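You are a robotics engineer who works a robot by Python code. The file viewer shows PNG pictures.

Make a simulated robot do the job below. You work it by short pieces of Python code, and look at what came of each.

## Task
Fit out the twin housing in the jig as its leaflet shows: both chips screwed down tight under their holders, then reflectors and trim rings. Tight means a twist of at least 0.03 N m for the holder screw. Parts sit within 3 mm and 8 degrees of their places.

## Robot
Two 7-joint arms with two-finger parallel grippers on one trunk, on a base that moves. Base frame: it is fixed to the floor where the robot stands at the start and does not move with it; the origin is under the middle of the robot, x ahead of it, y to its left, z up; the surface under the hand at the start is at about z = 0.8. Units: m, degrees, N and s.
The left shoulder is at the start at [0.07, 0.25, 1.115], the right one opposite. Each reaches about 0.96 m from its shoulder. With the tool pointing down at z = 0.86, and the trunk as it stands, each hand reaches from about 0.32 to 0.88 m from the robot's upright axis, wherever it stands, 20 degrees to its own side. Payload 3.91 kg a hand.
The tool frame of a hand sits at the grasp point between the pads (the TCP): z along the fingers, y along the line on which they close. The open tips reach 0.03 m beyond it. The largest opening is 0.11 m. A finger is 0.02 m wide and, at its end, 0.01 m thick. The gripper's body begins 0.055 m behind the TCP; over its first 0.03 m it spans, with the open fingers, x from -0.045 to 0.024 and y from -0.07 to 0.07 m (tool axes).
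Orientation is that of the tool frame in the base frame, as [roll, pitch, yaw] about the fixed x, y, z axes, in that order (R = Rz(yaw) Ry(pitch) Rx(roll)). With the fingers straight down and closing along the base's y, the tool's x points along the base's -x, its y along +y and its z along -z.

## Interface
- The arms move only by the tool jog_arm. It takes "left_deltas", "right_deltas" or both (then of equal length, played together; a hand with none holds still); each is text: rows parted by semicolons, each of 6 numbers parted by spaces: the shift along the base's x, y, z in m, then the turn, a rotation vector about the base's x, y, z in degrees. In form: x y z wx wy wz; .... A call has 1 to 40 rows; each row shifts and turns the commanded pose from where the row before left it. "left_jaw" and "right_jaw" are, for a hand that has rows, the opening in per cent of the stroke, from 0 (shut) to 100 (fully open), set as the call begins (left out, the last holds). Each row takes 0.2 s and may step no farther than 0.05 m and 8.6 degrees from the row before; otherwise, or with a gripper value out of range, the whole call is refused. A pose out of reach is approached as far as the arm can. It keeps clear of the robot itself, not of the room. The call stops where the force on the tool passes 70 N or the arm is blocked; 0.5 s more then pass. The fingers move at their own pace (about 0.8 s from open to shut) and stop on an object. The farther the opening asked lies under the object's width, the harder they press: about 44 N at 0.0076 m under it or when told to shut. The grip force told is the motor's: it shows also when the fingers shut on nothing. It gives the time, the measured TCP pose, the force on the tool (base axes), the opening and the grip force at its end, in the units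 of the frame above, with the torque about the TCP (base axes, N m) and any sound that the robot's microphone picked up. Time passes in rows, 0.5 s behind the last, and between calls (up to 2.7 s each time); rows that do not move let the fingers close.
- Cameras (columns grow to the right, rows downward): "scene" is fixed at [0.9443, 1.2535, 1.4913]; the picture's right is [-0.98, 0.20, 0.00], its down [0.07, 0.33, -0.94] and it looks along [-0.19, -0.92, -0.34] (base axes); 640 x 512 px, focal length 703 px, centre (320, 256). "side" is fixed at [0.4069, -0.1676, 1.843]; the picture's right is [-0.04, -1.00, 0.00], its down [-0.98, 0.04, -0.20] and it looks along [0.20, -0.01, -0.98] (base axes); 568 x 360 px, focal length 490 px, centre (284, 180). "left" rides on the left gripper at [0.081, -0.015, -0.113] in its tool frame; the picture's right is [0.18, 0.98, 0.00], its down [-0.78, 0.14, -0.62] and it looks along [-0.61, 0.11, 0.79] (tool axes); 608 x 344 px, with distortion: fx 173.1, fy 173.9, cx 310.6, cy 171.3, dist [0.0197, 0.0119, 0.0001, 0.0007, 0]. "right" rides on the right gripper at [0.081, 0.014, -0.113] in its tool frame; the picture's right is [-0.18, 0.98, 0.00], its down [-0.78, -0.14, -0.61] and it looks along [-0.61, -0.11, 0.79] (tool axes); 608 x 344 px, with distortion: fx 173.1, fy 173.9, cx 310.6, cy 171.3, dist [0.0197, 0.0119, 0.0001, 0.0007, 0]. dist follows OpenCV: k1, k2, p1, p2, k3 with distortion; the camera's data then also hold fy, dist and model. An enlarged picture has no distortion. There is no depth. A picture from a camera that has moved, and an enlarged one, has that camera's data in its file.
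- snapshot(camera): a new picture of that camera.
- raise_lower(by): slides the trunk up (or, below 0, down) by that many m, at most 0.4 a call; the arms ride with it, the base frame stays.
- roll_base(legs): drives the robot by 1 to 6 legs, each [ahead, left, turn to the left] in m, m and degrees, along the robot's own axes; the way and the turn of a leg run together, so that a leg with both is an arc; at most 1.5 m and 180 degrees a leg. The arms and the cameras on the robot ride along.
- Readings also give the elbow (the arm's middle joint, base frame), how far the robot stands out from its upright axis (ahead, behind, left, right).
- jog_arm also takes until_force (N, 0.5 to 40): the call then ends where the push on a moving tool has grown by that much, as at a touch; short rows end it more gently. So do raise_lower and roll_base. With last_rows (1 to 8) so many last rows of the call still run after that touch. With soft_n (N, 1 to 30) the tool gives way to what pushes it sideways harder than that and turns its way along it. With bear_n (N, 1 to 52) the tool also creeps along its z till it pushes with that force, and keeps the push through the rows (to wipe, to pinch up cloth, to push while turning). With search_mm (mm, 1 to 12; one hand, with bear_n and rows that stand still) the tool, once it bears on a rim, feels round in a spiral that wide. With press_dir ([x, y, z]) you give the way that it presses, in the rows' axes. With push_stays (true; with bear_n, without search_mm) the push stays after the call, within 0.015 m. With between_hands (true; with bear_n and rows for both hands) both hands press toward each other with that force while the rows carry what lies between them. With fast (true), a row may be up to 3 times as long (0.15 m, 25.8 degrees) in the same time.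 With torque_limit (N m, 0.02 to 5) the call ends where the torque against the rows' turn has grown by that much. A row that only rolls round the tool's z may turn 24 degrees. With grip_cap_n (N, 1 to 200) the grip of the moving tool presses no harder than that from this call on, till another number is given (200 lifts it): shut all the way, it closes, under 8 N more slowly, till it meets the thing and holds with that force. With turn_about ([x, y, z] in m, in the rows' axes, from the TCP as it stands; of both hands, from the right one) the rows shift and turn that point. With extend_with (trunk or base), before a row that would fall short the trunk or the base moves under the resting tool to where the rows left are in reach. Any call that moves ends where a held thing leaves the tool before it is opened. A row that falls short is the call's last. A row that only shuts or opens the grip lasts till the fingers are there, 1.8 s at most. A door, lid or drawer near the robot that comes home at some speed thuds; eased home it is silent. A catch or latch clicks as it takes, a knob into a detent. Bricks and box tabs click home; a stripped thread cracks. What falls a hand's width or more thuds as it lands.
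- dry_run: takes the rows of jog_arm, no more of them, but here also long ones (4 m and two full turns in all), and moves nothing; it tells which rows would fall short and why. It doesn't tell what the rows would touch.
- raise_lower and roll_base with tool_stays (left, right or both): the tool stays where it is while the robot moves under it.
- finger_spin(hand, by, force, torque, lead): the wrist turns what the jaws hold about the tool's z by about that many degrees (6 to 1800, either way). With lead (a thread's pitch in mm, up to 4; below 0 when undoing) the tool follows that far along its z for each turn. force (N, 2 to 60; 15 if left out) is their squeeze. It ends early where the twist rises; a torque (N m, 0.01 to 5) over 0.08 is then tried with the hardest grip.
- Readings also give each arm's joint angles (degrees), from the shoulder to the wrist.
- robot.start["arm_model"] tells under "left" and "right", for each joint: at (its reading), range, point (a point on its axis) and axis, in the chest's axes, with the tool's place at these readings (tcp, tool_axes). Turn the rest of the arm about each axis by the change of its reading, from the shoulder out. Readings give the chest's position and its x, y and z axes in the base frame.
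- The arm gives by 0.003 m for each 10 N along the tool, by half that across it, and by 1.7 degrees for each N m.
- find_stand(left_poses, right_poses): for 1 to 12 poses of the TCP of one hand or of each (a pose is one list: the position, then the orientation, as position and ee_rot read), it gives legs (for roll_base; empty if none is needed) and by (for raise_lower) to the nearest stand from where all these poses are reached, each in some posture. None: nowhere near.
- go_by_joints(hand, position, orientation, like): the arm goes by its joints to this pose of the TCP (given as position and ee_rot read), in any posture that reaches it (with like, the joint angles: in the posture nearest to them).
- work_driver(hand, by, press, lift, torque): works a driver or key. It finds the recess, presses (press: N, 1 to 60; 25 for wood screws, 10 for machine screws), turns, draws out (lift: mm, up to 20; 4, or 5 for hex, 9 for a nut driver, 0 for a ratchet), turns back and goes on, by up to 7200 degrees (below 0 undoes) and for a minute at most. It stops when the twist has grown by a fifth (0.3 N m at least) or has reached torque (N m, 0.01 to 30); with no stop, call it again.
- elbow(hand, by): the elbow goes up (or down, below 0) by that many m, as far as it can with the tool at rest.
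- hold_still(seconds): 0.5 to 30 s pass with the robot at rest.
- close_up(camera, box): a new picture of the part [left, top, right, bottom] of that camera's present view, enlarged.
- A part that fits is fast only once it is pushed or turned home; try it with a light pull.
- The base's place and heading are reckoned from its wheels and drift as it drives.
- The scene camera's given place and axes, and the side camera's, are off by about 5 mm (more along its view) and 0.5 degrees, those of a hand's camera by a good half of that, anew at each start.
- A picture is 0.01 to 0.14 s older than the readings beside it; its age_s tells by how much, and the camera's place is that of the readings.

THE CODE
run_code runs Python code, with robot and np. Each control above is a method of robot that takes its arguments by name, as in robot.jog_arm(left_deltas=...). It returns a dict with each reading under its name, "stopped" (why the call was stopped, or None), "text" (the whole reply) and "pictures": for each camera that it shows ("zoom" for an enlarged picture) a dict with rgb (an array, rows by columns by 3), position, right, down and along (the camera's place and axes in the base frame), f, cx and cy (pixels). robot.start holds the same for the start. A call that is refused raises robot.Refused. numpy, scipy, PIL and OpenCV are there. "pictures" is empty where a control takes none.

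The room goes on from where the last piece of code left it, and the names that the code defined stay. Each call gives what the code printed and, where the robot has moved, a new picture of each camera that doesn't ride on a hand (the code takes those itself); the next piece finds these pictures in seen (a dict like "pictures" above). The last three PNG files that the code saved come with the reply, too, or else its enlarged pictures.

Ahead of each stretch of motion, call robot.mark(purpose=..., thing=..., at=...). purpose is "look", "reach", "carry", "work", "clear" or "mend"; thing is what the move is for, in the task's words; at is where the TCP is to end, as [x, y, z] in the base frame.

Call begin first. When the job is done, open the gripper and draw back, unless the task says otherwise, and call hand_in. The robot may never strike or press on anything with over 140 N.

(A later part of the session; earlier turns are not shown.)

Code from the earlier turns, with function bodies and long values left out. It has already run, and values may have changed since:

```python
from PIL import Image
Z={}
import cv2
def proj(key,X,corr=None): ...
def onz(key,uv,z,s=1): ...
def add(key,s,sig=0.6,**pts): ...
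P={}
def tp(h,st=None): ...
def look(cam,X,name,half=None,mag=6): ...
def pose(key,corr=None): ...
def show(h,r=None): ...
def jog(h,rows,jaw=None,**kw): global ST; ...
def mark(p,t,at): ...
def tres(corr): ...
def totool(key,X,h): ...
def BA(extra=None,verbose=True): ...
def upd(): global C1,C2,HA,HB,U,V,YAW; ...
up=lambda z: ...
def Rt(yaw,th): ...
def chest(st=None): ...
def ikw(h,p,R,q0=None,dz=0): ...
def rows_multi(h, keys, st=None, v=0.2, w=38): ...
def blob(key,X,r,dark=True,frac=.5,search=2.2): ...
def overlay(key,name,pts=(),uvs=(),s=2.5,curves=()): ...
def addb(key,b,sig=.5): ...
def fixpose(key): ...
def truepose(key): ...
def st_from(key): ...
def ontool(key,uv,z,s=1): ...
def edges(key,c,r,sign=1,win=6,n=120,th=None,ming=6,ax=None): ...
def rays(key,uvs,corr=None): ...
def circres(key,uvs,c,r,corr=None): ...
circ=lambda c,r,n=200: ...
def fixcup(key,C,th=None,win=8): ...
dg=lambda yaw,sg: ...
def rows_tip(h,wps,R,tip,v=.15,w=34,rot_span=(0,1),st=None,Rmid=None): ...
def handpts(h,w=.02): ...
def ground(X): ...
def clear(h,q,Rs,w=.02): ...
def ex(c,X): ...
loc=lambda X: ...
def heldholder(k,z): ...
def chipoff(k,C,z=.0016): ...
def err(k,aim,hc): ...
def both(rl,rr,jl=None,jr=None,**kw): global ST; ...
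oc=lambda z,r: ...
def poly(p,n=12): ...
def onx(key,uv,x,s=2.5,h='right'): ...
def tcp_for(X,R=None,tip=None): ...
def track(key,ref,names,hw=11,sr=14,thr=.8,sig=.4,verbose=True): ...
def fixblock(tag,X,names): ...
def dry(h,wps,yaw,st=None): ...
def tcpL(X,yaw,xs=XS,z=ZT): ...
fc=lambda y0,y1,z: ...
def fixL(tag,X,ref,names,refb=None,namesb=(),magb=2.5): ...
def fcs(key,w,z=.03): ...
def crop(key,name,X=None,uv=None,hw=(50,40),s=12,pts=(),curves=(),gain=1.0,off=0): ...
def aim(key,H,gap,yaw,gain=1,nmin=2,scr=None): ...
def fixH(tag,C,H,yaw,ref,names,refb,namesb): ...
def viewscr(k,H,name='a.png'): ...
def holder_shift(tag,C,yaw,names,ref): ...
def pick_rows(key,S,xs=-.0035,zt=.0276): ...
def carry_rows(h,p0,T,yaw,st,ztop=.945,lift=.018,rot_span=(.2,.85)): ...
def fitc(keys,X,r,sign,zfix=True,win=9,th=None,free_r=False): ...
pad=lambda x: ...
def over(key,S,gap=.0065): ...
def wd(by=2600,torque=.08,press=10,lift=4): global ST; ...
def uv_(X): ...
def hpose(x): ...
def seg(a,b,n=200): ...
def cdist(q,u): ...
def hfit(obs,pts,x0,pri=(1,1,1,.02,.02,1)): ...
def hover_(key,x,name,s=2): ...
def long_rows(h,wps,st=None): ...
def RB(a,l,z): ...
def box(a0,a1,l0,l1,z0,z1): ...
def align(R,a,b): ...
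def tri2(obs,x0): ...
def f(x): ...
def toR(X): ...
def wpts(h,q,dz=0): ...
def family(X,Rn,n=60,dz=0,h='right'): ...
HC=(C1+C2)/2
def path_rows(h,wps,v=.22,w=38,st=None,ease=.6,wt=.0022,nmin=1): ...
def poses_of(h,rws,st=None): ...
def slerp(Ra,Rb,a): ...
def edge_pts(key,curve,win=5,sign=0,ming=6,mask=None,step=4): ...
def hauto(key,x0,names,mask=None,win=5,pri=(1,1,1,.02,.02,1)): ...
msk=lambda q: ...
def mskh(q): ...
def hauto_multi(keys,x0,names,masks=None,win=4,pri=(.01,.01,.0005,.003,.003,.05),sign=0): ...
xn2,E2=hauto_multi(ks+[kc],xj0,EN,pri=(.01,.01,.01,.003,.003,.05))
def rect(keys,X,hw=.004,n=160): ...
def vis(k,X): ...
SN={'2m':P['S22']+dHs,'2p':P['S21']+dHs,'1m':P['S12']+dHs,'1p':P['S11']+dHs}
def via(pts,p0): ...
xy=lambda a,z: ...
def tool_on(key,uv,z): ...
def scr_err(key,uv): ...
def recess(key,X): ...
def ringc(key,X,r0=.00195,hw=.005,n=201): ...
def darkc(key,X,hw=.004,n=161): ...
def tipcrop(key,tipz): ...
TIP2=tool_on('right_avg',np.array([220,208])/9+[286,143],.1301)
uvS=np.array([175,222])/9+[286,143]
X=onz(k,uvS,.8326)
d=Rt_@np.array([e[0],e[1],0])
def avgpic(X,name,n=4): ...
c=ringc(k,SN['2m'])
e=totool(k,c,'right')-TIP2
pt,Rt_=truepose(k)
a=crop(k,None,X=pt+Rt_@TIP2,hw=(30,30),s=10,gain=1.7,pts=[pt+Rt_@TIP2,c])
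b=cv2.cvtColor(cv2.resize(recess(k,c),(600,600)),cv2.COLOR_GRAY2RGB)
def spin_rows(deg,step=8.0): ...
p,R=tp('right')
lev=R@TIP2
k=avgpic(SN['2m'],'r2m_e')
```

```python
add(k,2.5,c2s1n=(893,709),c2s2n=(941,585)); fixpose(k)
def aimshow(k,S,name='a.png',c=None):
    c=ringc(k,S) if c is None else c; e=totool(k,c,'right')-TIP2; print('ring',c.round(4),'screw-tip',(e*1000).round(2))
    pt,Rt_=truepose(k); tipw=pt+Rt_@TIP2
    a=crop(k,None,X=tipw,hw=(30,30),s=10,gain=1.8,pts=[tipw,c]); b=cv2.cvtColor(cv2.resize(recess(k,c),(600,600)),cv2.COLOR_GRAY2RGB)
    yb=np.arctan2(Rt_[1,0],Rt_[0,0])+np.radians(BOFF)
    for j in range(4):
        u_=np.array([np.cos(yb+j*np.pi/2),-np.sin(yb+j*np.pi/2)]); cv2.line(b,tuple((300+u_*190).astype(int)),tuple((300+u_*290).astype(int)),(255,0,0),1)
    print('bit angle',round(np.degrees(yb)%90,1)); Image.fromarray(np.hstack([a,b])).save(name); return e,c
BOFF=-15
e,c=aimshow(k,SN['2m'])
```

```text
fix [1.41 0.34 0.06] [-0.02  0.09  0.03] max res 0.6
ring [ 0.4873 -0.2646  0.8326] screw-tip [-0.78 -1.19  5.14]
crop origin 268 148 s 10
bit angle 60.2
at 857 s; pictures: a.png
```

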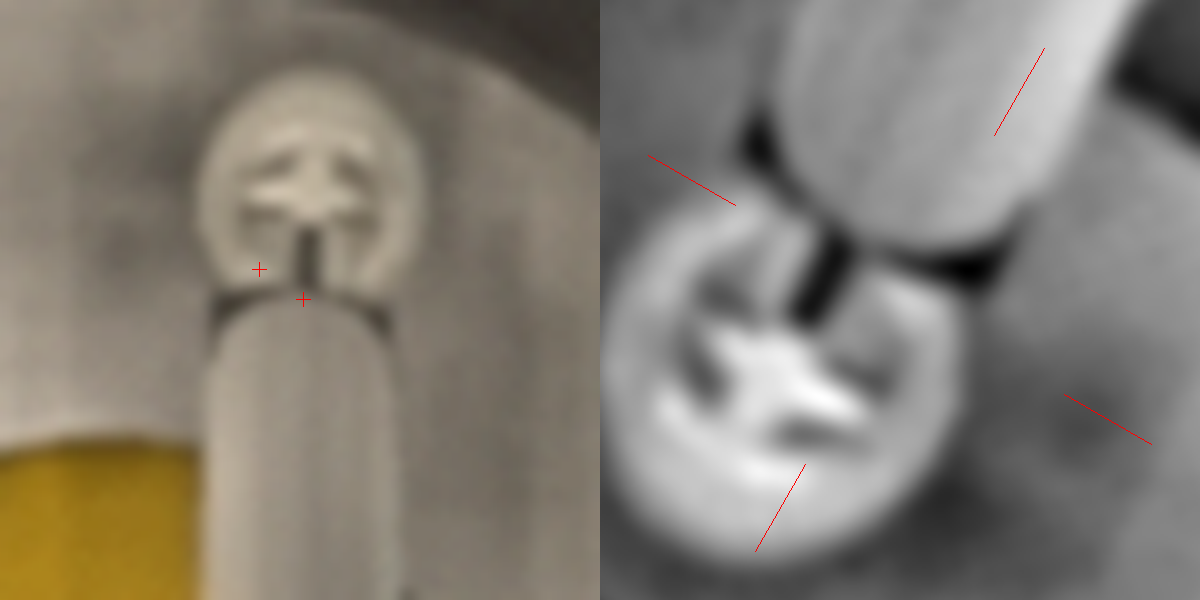

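```python
c=onz(k,np.array([311,212])/10+[268,148],.8326); e=totool(k,c,'right')-TIP2; print(e*1000)
pt,Rt_=truepose(k); d=Rt_@np.array([e[0],e[1],0])
rws=np.array([[d[0],d[1],-.001,0,0,1.5]]+[[0,0,-.001,0,0,0]]*9)
mark('work','holder screw',tp('right')[0]+d-up(.007))
r=jog('right',rws,until_force=3)
k=avgpic(SN['2m'],'r2m_f'); track(k,'right_r2m_e',['c2s1n','c2s2n']); fixpose(k); print(truepose(k)[0])
pt,Rt_=truepose(k); crop(k,'a.png',X=pt+Rt_@TIP2,hw=(30,30),s=12,gain=1.8,pts=[pt+Rt_@TIP2,c]);
```

```text
[0.3576 0.2725 5.1353]
right t 859.3 p [0.4867, -0.2662, 0.9633] rot [179.9, 0.5, -103.5] yaw 76.5 F [-0.2, 0.6, -1.7] M [-0.01, 0.02, 0.02] w 0.0246 44.2 q [83.8, 28.2, -79.3, 113.3, 88.1, -98.9, -35.5] stopped: stopped in row 7 (right hand): the force on the tool changed by as much as was asked; the commanded pose now lies on the row's line, as far along as the tool got []
right_r2m_f {'c2s1n': (0.97, [1.2, -2.6]), 'c2s2n': (0.97, [0.7, -3.4])}
fix [-0.14  0.51  0.27] [-0.03 -0.02  0.01] max res 0.9
[ 0.4855 -0.2654  0.963 ]
crop origin 280 136 s 12
at 859 s; pictures: scene, side, a.png
```

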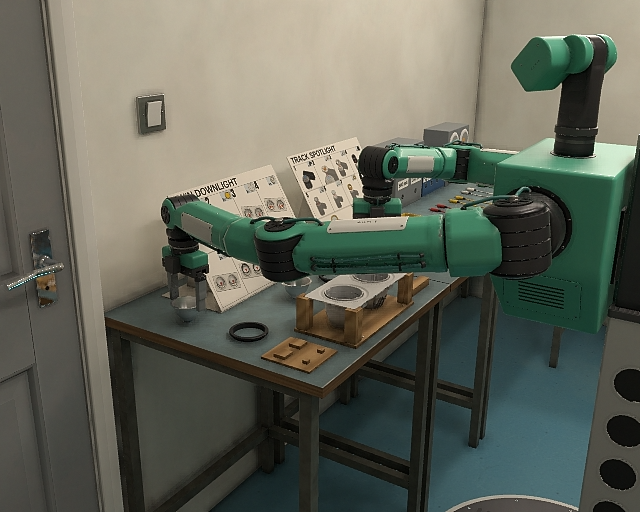

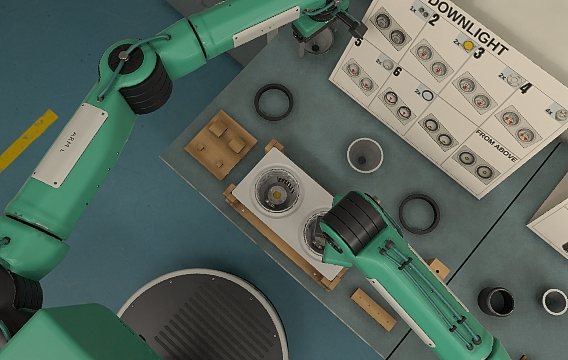

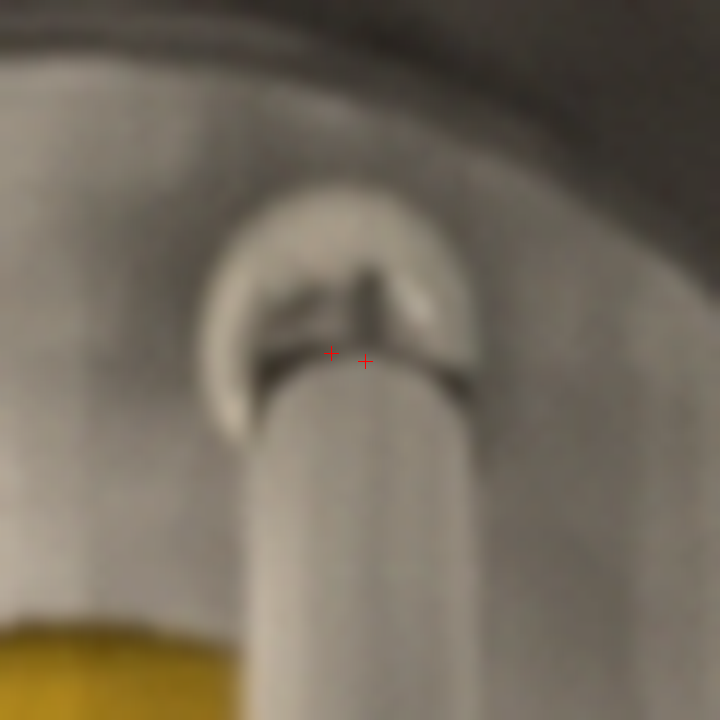

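```python
c=onz(k,np.array([341,355])/12+[280,136],.8326); e=totool(k,c,'right')-TIP2; print(e*1000)
d=Rt_@np.array([e[0],e[1],0])
rws=np.array([[d[0],d[1],.0002,0,0,0],[0]*6]+[[0,0,-.0006,0,0,0]]*9)
r=jog('right',rws,until_force=4)
k0=k; k=avgpic(SN['2m'],'r2m_g'); track(k,k0,['c2s1n','c2s2n']); fixpose(k); print(truepose(k)[0])
pt,Rt_=truepose(k); crop(k,'a.png',X=pt+Rt_@TIP2,hw=(30,30),s=12,gain=1.8,pts=[pt+Rt_@TIP2,c]);
```

```text
[ 0.1071 -0.4656  0.3113]
right t 861.3 p [0.4862, -0.2656, 0.9639] rot [179.8, 0.4, -103.5] yaw 76.5 F [-0.1, -0.8, -1.2] M [-0.09, 0.02, 0.0] w 0.0246 44.5 q [83.7, 28.1, -79.3, 113.2, 88.0, -99.0, -35.6] stopped: stopped in row 7 (right hand): the force on the tool changed by as much as was asked; the commanded pose now lies on the row's line, as far along as the tool got []
right_r2m_g {'c2s1n': (0.97, [-2.5, -6.3]), 'c2s2n': (0.98, [-3.0, -7.1])}
fix [0.55 1.16 0.38] [-0.08  0.03  0.03] max res 0.8
[ 0.4862 -0.2656  0.9631]
crop origin 274 136 s 12
at 861 s; pictures: scene, side, a.png
```

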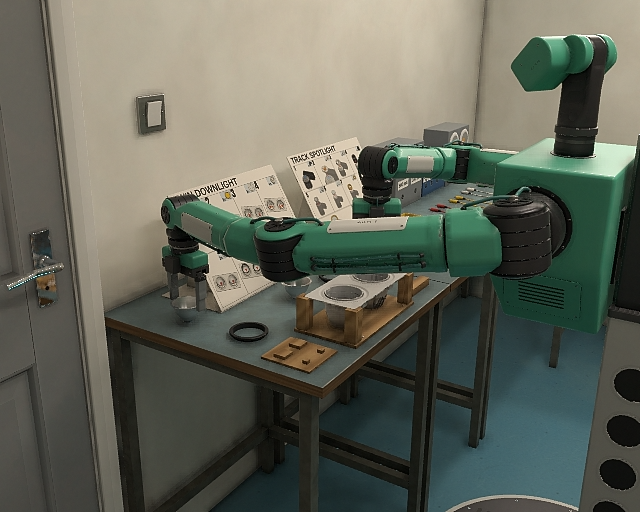

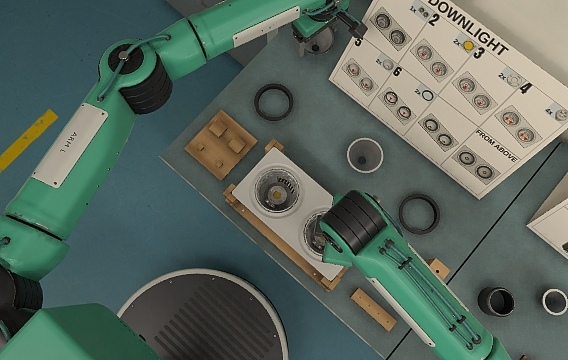

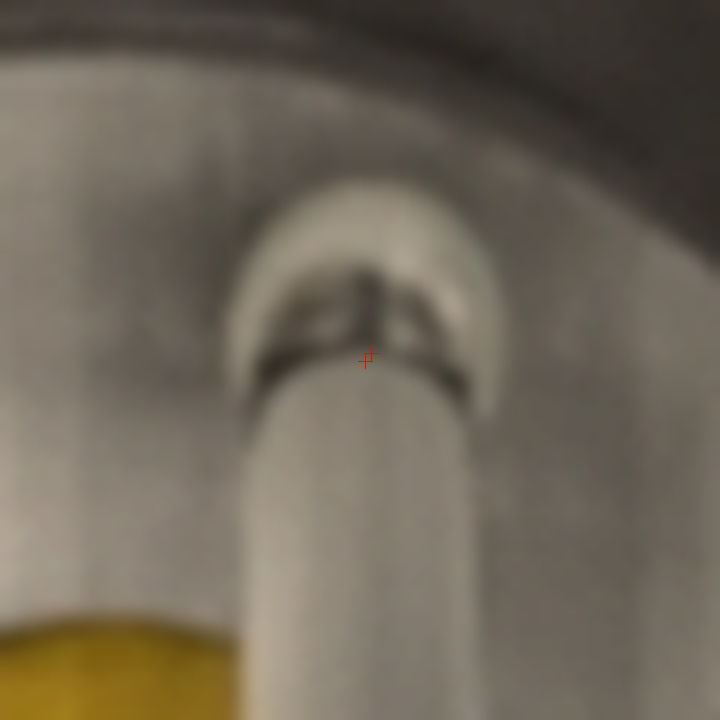

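```python
r=jog('right',np.zeros((6,6)),bear_n=10,push_stays=True); print([l for l in r['text'].split('\n') if not l.startswith(('left','right','chest','trunk','robot','stands'))])
def seatpic(name,S,ref,lm):
    k=avgpic(S,name); track(k,ref,lm); fixpose(k); pt,Rt_=truepose(k); print('tcp',pt.round(4),'tip-S',((pt+Rt_@TIP2-S)*1000).round(1))
    crop(k,'a.png',X=pt+Rt_@TIP2,hw=(30,30),s=12,gain=1.8,pts=[pt+Rt_@TIP2]); return k
k=seatpic('r2m_h',SN['2m'],k,['c2s1n','c2s2n'])
```

```text
right t 862.6 p [0.4861, -0.2654, 0.9639] rot [179.9, 0.4, -103.5] yaw 76.5 F [-0.8, -0.1, 8.4] M [-0.02, 0.13, 0.0] w 0.0246 44.0 q [83.7, 28.1, -79.3, 113.1, 87.9, -99.0, -35.7] stopped: None []
['time_s: 862.6']
right_r2m_h {'c2s1n': (0.95, [-2.9, -6.5]), 'c2s2n': (0.99, [-3.4, -7.4])}
fix [0.62 1.2  0.41] [-0.08  0.03  0.03] max res 0.9
tcp [ 0.4861 -0.2653  0.9632] tip-S [-0.4  0.2  0.5]
crop origin 274 136 s 12
at 863 s; pictures: scene, side, a.png
```

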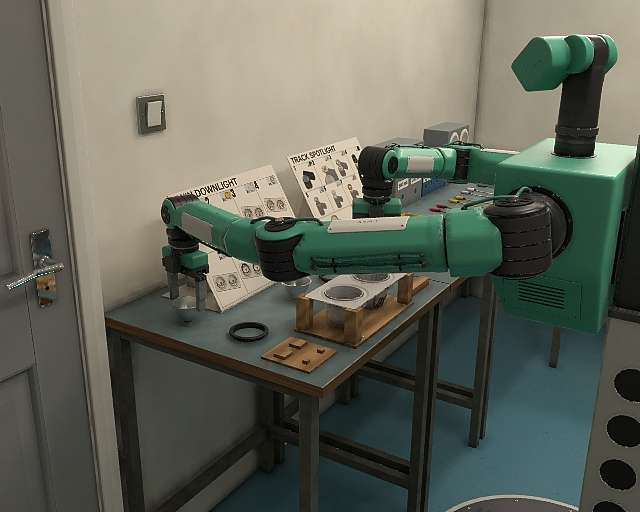

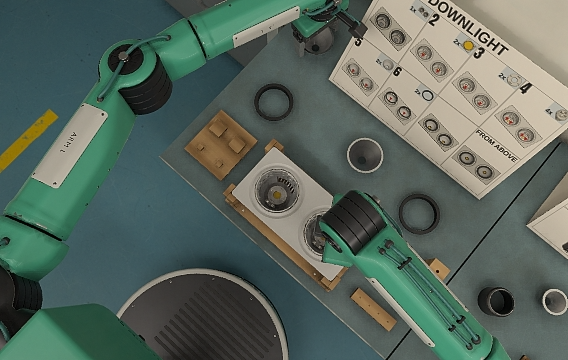

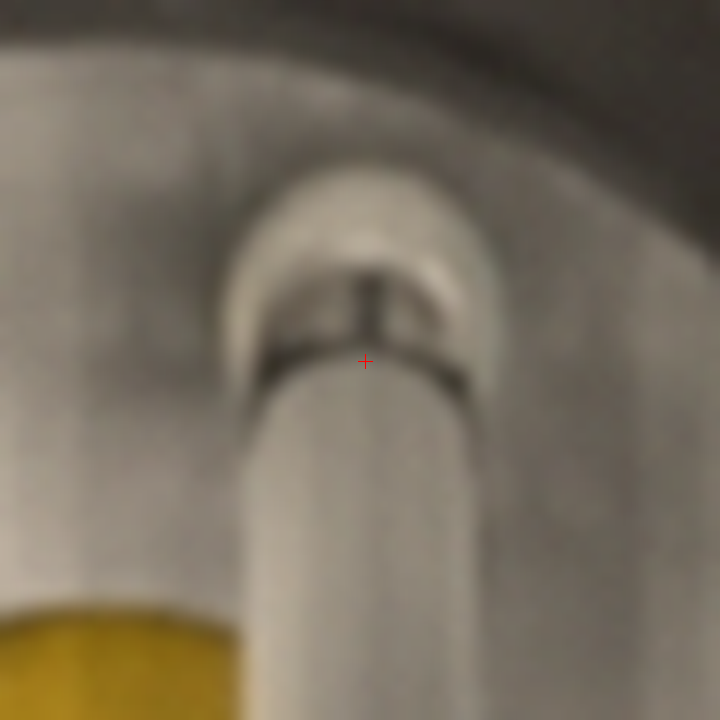

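```python
pt,Rt_=truepose(k); dx=Rt_@np.array([.00025,0,0]); lev=[float(x) for x in tp('right')[1]@TIP2]
rws=np.array([[dx[0]/2,dx[1]/2,0,0,0,3]]*2+[[0,0,0,0,0,3]]*2+[[0,0,0,0,0,-1.5]]*24)
r=jog('right',rws,bear_n=10,push_stays=True,torque_limit=.06,turn_about=lev); print([l for l in r['text'].split('\n') if not l.startswith(('left','right','chest','trunk','robot','stands'))])
k0=k; k=avgpic(SN['2m'],'r2m_i'); overlay(k,'b.png',[SN['2m'],SN['2p'],P['c2s1n'],P['c2s2n']],s=2.5)
pt,Rt_=truepose(k); crop(k,'a.png',X=pt+Rt_@TIP2,hw=(30,30),s=12,gain=1.8,pts=[pt+Rt_@TIP2]);
```

```text
right t 869.5 p [0.4862, -0.2663, 0.9617] rot [179.9, 0.4, -126.8] yaw 53.2 F [-1.1, 0.7, 9.1] M [0.01, 0.16, 0.17] w 0.0246 43.8 q [82.6, 28.2, -78.3, 113.3, 87.2, -99.6, -12.6] stopped: None []
['time_s: 869.5']
crop origin 271 142 s 12
at 870 s; pictures: scene, side, b.png, a.png
```

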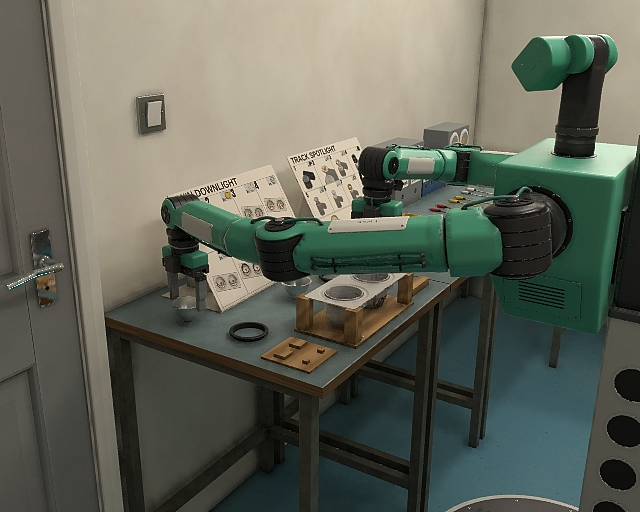

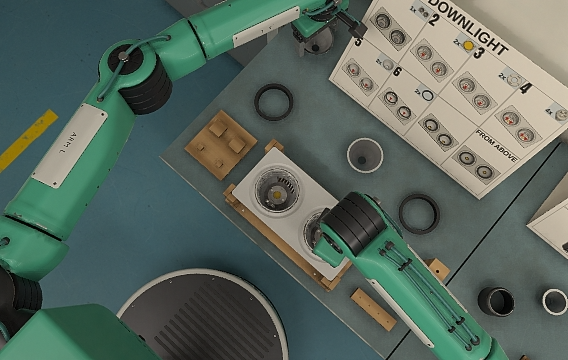

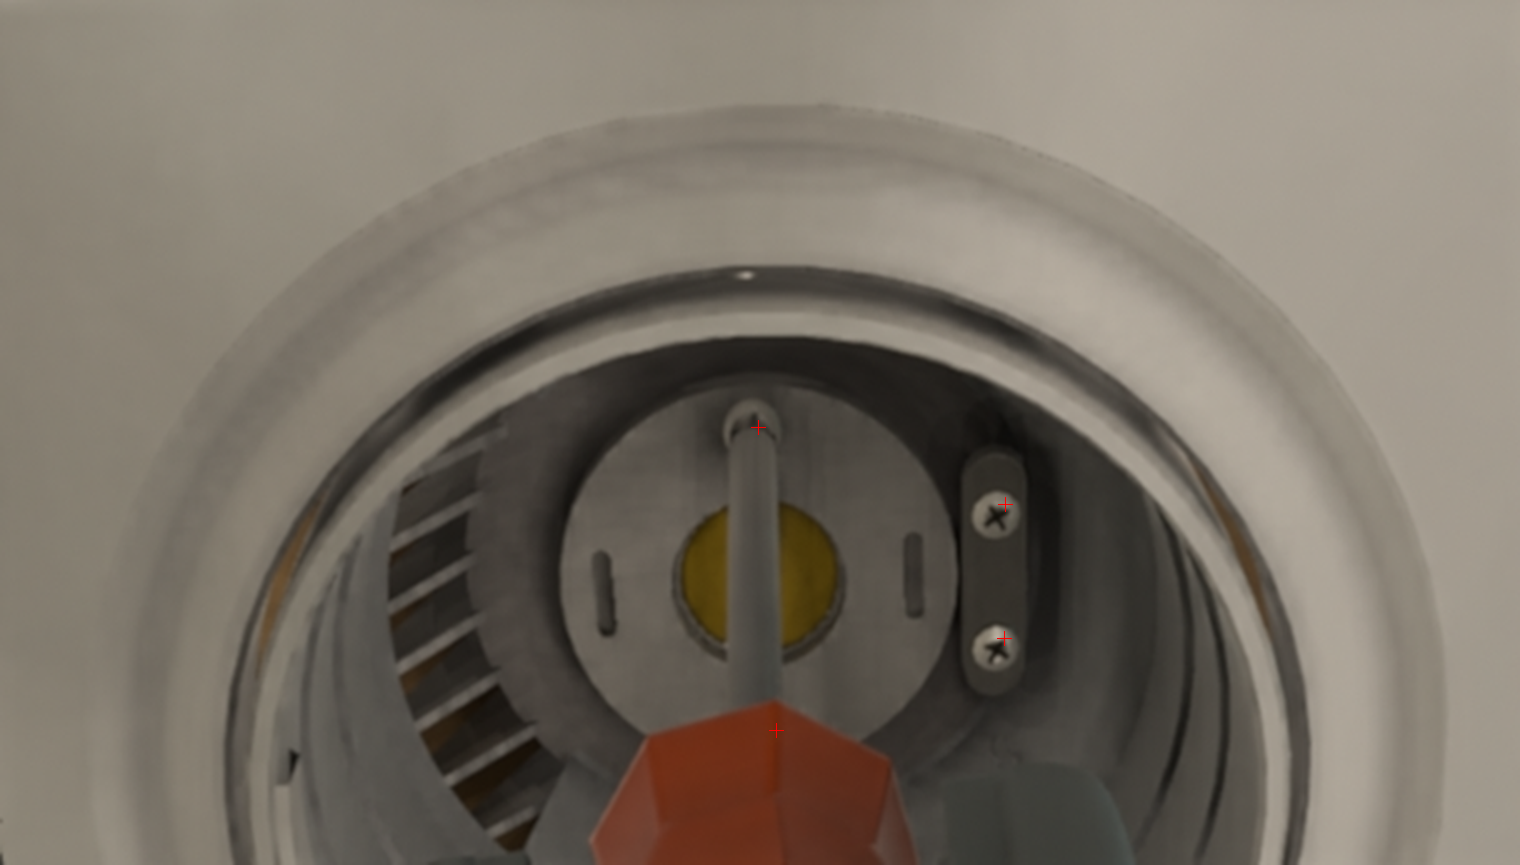

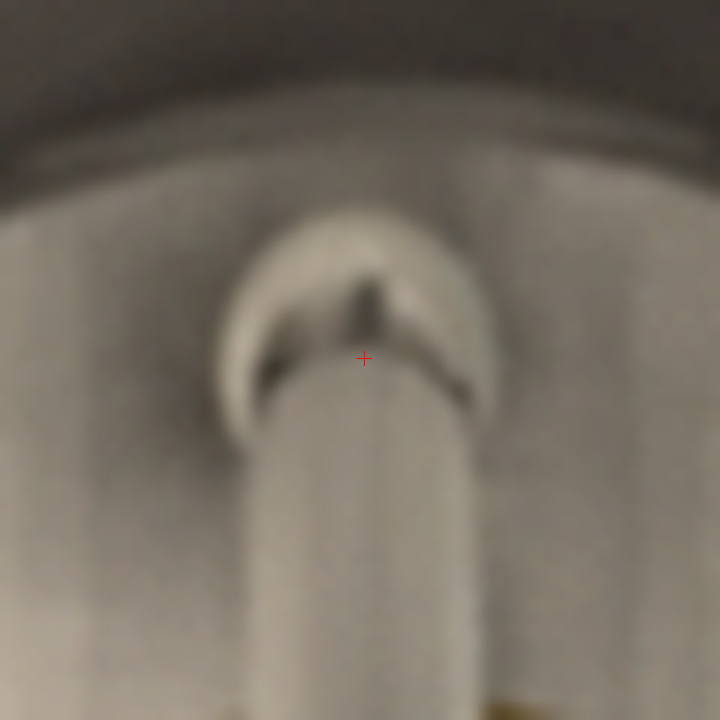

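```python
add(k,2.5,c2s1n=(996,648),c2s2n=(996,515)); fixpose(k); print(truepose(k)[0])
lev=[float(x) for x in tp('right')[1]@TIP2]
mark('clear','holder screw',tp('right')[0]+up(.008))
r=jog('right',np.array([[0,0,0,0,0,1.25]]*2+[[0]*6]*2),bear_n=4,turn_about=lev)
```

```text
fix [ 0.63 -0.68 -0.3 ] [0.05 0.04 0.01] max res 0.3
[ 0.4857 -0.2661  0.962 ]
right t 870.5 p [0.4863, -0.2668, 0.9617] rot [179.8, 0.7, -124.6] yaw 55.4 F [0.2, -0.1, 4.7] M [0.07, 0.12, 0.07] w 0.0246 43.3 q [82.5, 28.3, -78.2, 113.3, 87.3, -99.5, -14.8] stopped: None []
at 871 s; pictures: scene, side
```

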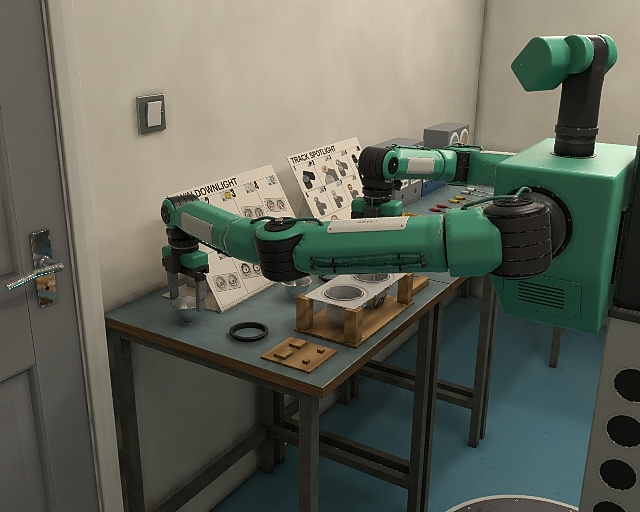

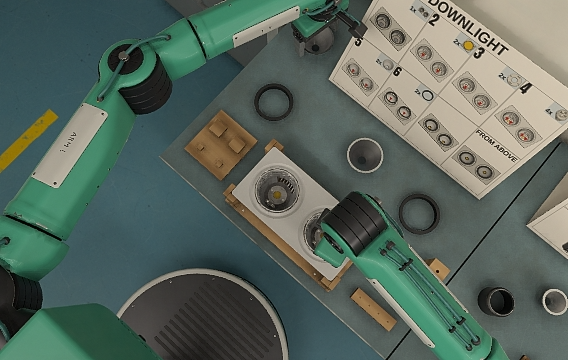

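```python
r=jog('right',np.array([[0,0,.0003,0,0,1.5],[0,0,.0005,0,0,1.3],[0,0,.001,0,0,0],[0,0,.0012,0,0,0],[0,0,.0015,0,0,0],[0,0,.0015,0,0,0]]+[[0]*6]*2),turn_about=lev)
k0=k; k=avgpic(SN['2m'],'r2m_j'); track(k,k0,['c2s1n','c2s2n']); fixpose(k); print(truepose(k)[0])
e,c=aimshow(k,SN['2m'],c=SN['2m'])
```

```text
right t 872.2 p [0.4871, -0.2662, 0.9646] rot [-180.0, 0.5, -121.8] yaw 58.2 F [-0.6, -0.4, -4.7] M [0.0, 0.07, 0.04] w 0.0246 43.8 q [83.0, 28.1, -78.0, 113.4, 87.5, -100.0, -17.2] stopped: None []
right_r2m_j {'c2s1n': (0.99, [-0.9, -3.1]), 'c2s2n': (0.97, [-1.2, -3.2])}
fix [0.21 0.55 0.11] [-0.04  0.01  0.01] max res 0.3
[ 0.4851 -0.2666  0.9648]
ring [ 0.486  -0.2651  0.8326] screw-tip [-1.5  -0.36  2.07]
crop origin 274 136 s 10
bit angle 43.3
at 872 s; pictures: scene, side, a.png
```

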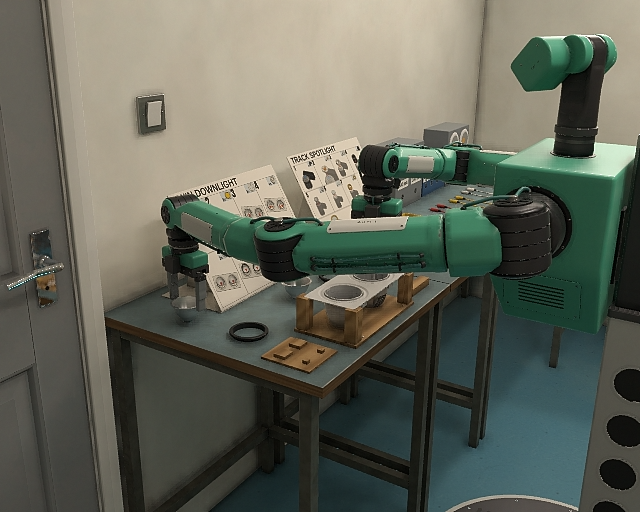

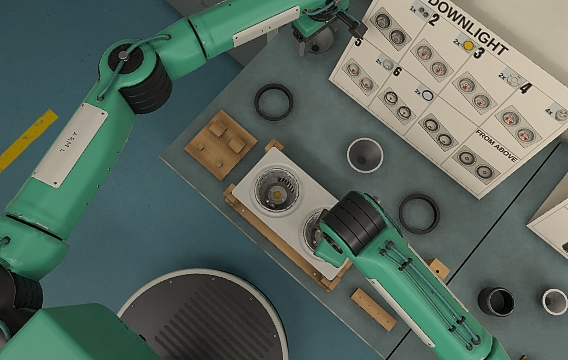

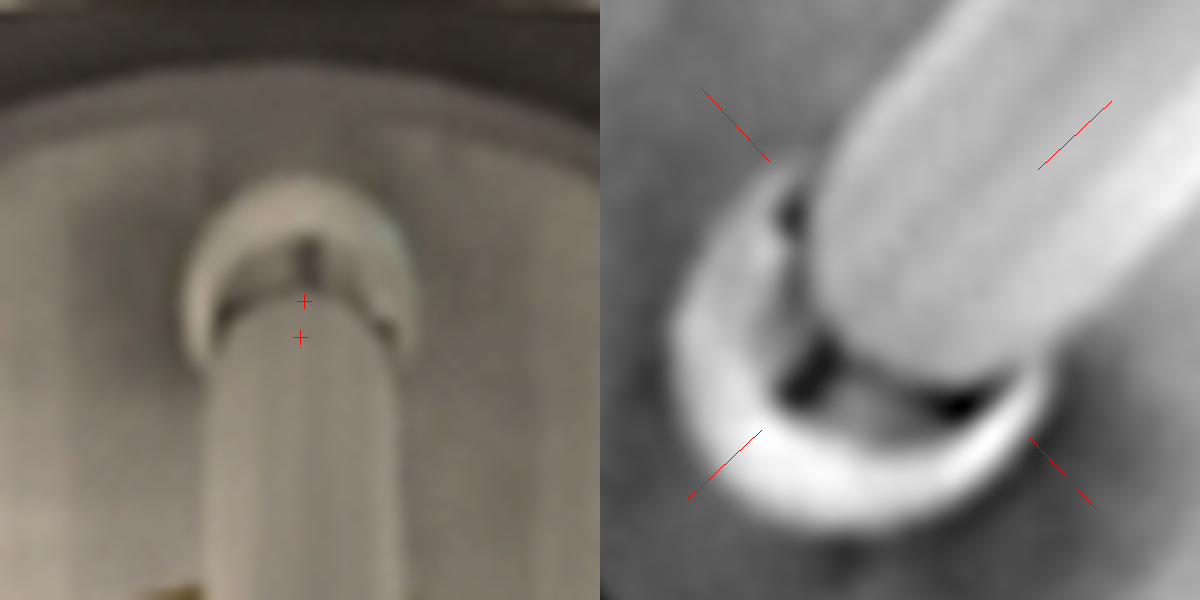

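```python
lev=[float(x) for x in tp('right')[1]@TIP2]
for i in range(3):
    r=jog('right',np.array([[0,0,0,0,0,1.5]]+[[0]*6]*3),turn_about=lev)
    if r['right_force'][2]>-2 or r['right_moment'][2]<-.05: break
k0=k; k=avgpic(SN['2m'],'r2m_k'); track(k,k0,['c2s1n','c2s2n']); fixpose(k); print(truepose(k)[0])
e,c=aimshow(k,SN['2m'],c=SN['2m'])
kc=look('scene',np.r_[HC[:2],.87],'hk10',mag=5); hover_(kc,xn2,'b.png',s=2);
```

```text
right t 873.1 p [0.4866, -0.2651, 0.966] rot [-179.6, 0.5, -120.6] yaw 59.4 F [0.1, 0.0, -0.7] M [-0.02, 0.0, 0.02] w 0.0246 43.9 q [83.0, 28.2, -77.9, 113.7, 87.4, -99.9, -18.3] stopped: None []
right_r2m_k {'c2s1n': (0.99, [-4.6, 2.5]), 'c2s2n': (0.96, [-5.2, 2.6])}
fix [ 0.91 -0.41 -0.21] [0.03 0.06 0.02] max res 0.6
[ 0.4846 -0.2659  0.968 ]
ring [ 0.486  -0.2651  0.8326] screw-tip [-1.   -0.8   5.31]
crop origin 271 148 s 10
bit angle 44.6
at 873 s; pictures: scene, side, a.png, b.png
```

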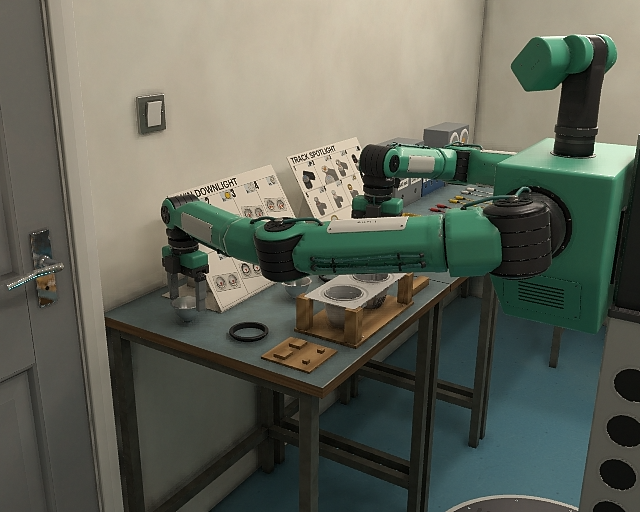

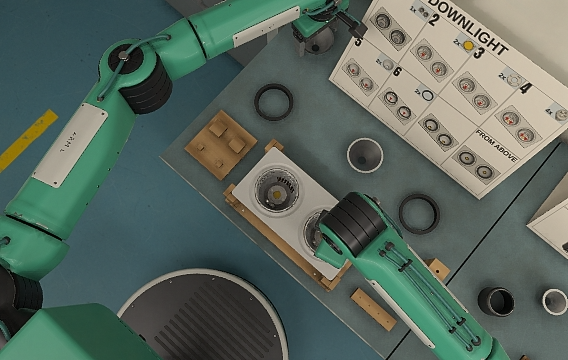

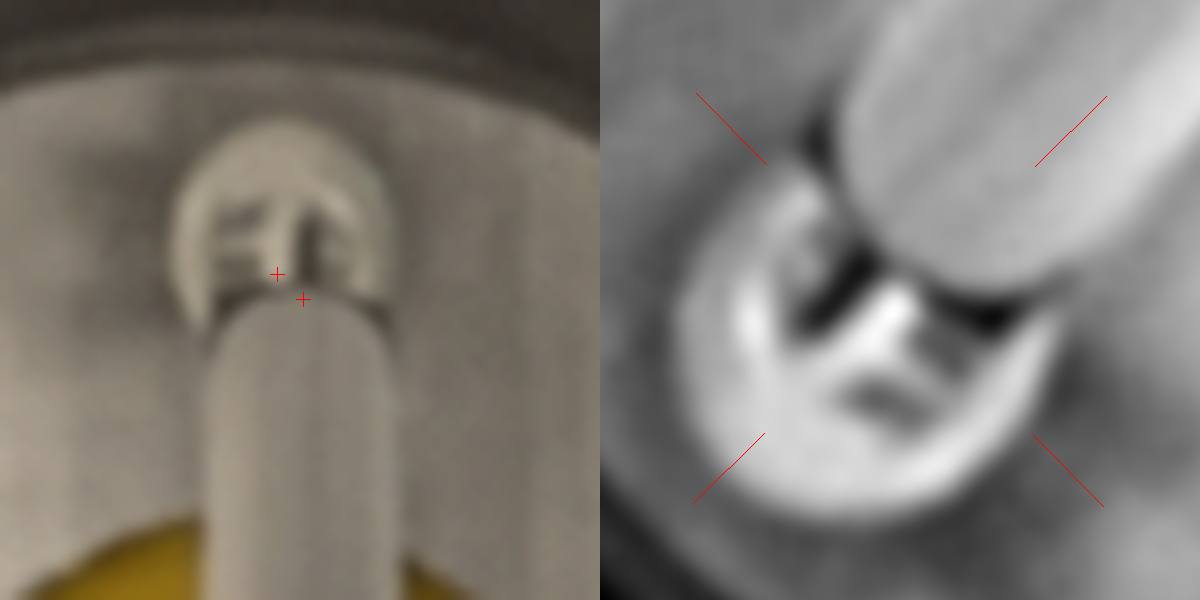

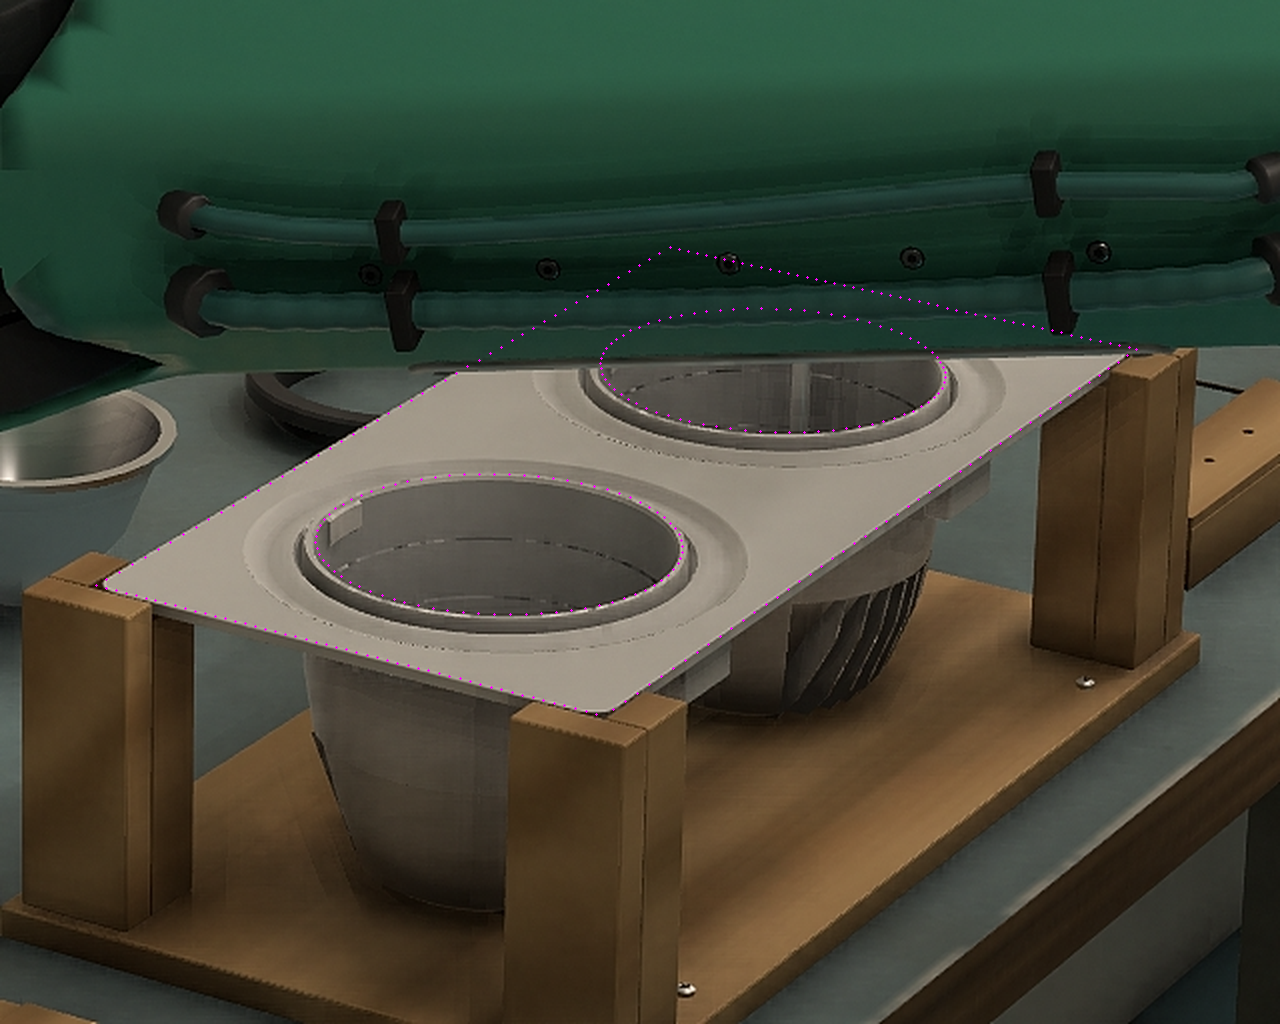

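```python
def hop(k,S,dyaw,gap=.0045,arc=.003):
    pt,Rt_=truepose(k); d=S+up(gap)-(pt+Rt_@TIP2); n=max(4,int(np.ceil(abs(dyaw)/7)))
    e_=np.linspace(0,1,n+1); e_=3*e_**2-2*e_**3; q=e_[:,None]*d+np.sin(np.pi*np.linspace(0,1,n+1))[:,None]*up(arc)
    return np.c_[np.diff(q,axis=0),np.zeros((n,2)),np.full(n,dyaw/n)]
def levr(): return [float(x) for x in tp('right')[1]@TIP2]
rws=hop(k,SN['2p'],11.5)
mark('mend','holder screw',tp('right')[0]+rws.sum(0)[:3])
r=jog('right',rws,turn_about=levr())
k=avgpic(SN['2p'],'r2p_a'); overlay(k,'b.png',[SN['2m'],SN['2p'],P['c2s1n'],P['c2s2n']],s=2.5)
e,c=aimshow(k,SN['2p'],c=SN['2p'])
```

```text
right t 874.4 p [0.5098, -0.2427, 0.966] rot [179.9, 0.4, -109.0] yaw 71.0 F [-0.8, -0.7, -1.1] M [0.0, -0.02, 0.01] w 0.0246 43.9 q [83.3, 23.3, -78.6, 110.5, 87.3, -100.0, -28.1] stopped: None []
ring [ 0.5072 -0.2426  0.8326] screw-tip [-0.32  0.67  2.63]
crop origin 271 145 s 10
bit angle 56.1
at 874 s; pictures: scene, side, b.png, a.png
```

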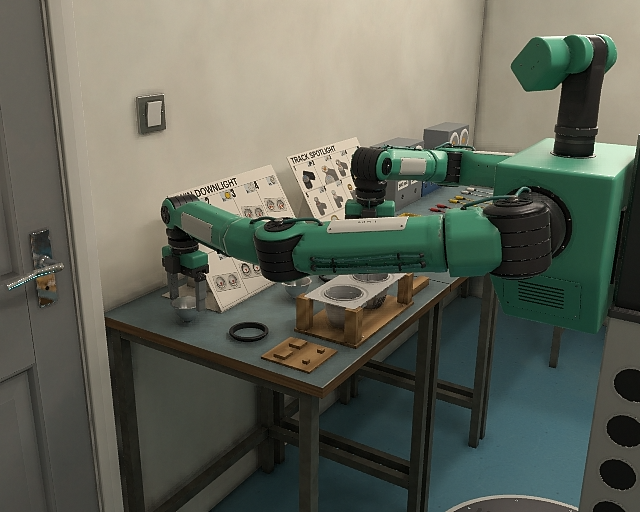

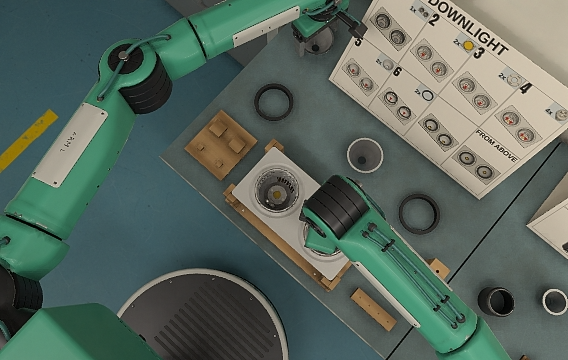

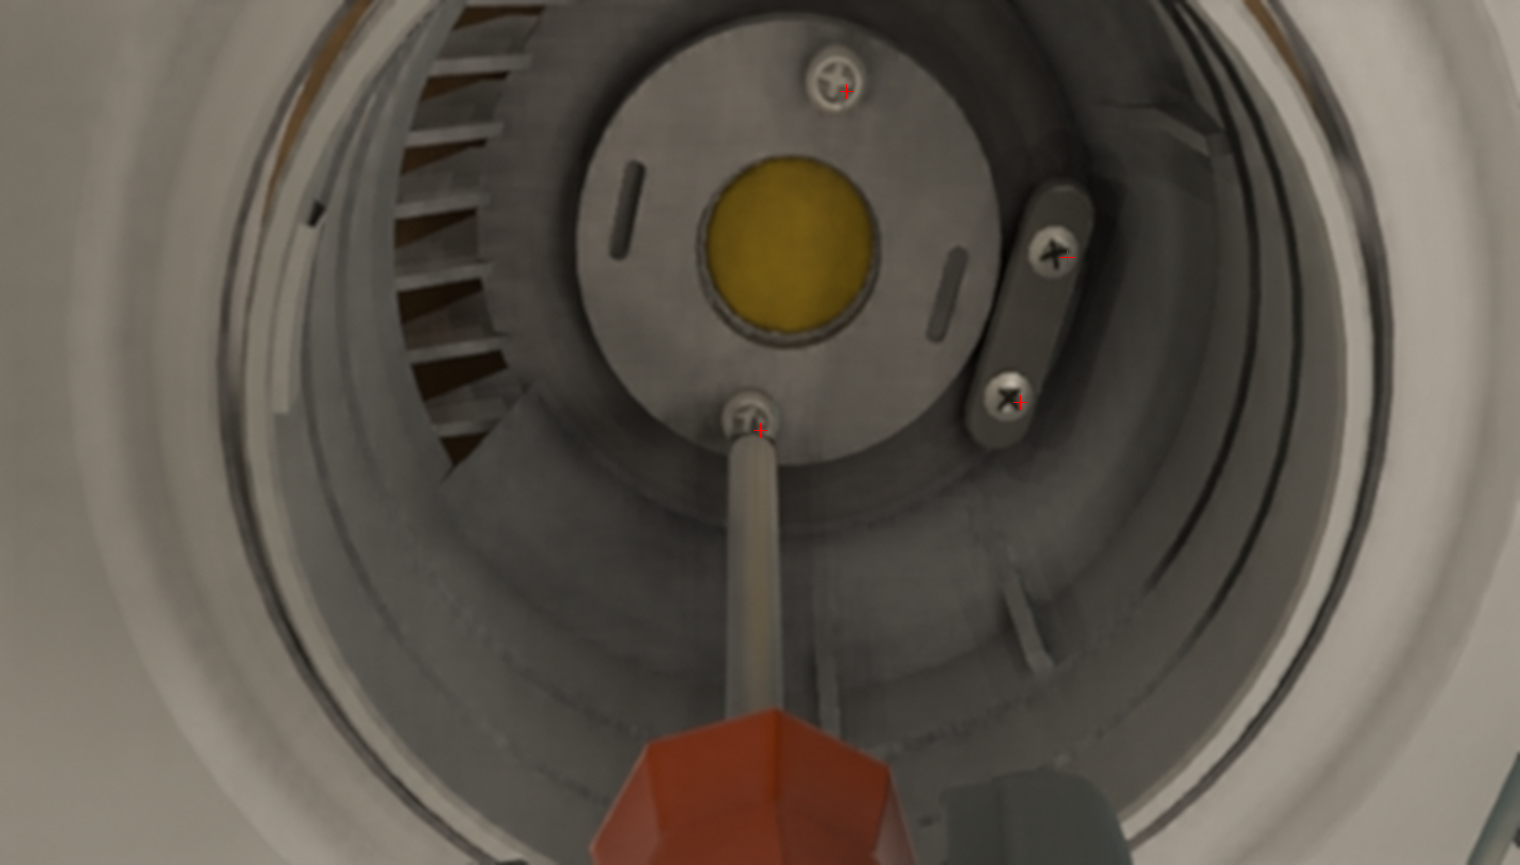

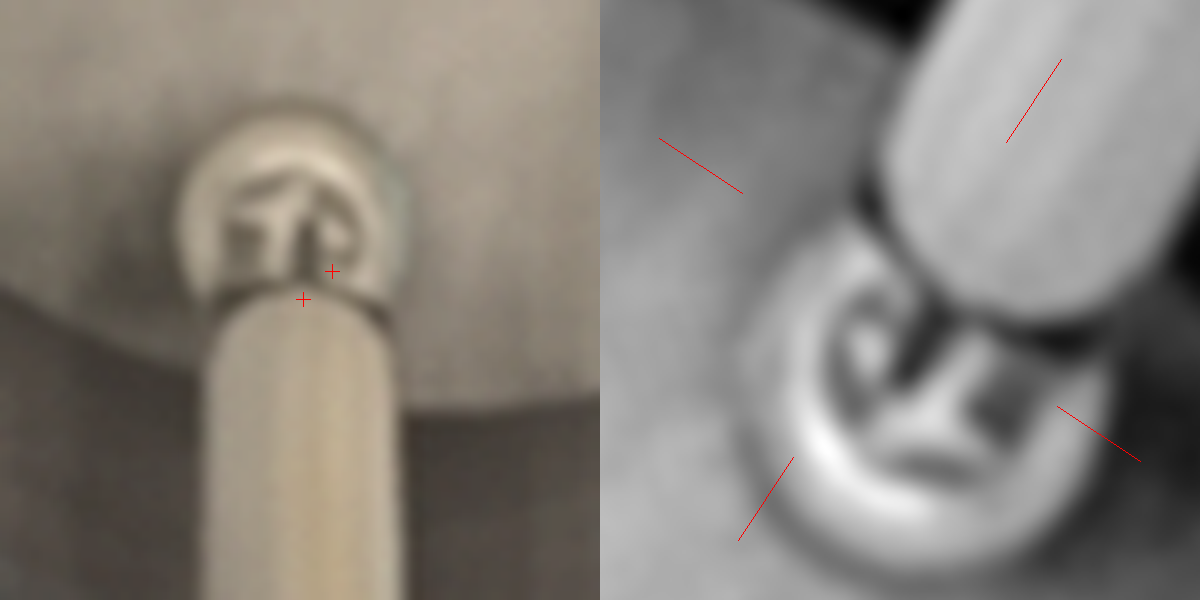

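```python
add(k,2.5,c2s1n=(1008,398),c2s2n=(1053,252)); fixpose(k); print(truepose(k)[0])
def head_err(k,cx,top,s,org,h):
    """cx: head centre column, top: head outline top row (crop px); h: gap to contact (m). -> world shift"""
    pt,Rt_=truepose(k); tu=proj(k,pt+Rt_@TIP2); du=cx/s+org[0]-tu[0]; dv=(tu[1]-1.0-(top/s+org[1]))-(14.0+h*1420)
    t_,Rk=pose(k); rgt=Rk[:,0]*[1,1,0]; rgt/=np.linalg.norm(rgt); fw=(t_-pt)*[1,1,0]; fw/=np.linalg.norm(fw)
    d=rgt*du/4300+fw*dv/4100; print('px',round(du,1),round(dv,1),'shift mm',(d*1000).round(2)); return d
d=head_err(k,293,112,10,(271,145),truepose(k)[0][2]-.963)
mark('work','holder screw',tp('right')[0]+d-up(.005))
r=jog('right',np.array([np.r_[d,0,0,0]]+[[0]*6]*3),bear_n=6,push_stays=True)
k=seatpic('r2p_b',SN['2p'],k,['c2s1n','c2s2n'])
```

```text
fix [0.97 0.35 0.04] [-0.02  0.06  0.03] max res 0.7
[ 0.5075 -0.2427  0.9655]
px -1.1 0.1 shift mm [ 0.21 -0.14  0.  ]
right t 875.3 p [0.509, -0.2426, 0.9628] rot [179.9, 0.5, -109.1] yaw 70.9 F [-0.5, -0.1, 7.5] M [0.06, 0.06, -0.01] w 0.0246 43.9 q [83.0, 23.3, -78.7, 110.4, 87.0, -99.8, -28.2] stopped: None []
right_r2p_b {'c2s1n': (0.98, [-7.5, 3.9]), 'c2s2n': (0.97, [-8.3, 3.6])}
fix [ 1.35 -0.54 -0.25] [0.05 0.08 0.04] max res 0.7
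tcp [ 0.5081 -0.2427  0.9634] tip-S [0.1 0.6 0.7]
crop origin 268 148 s 12
at 875 s; pictures: scene, side, a.png
```

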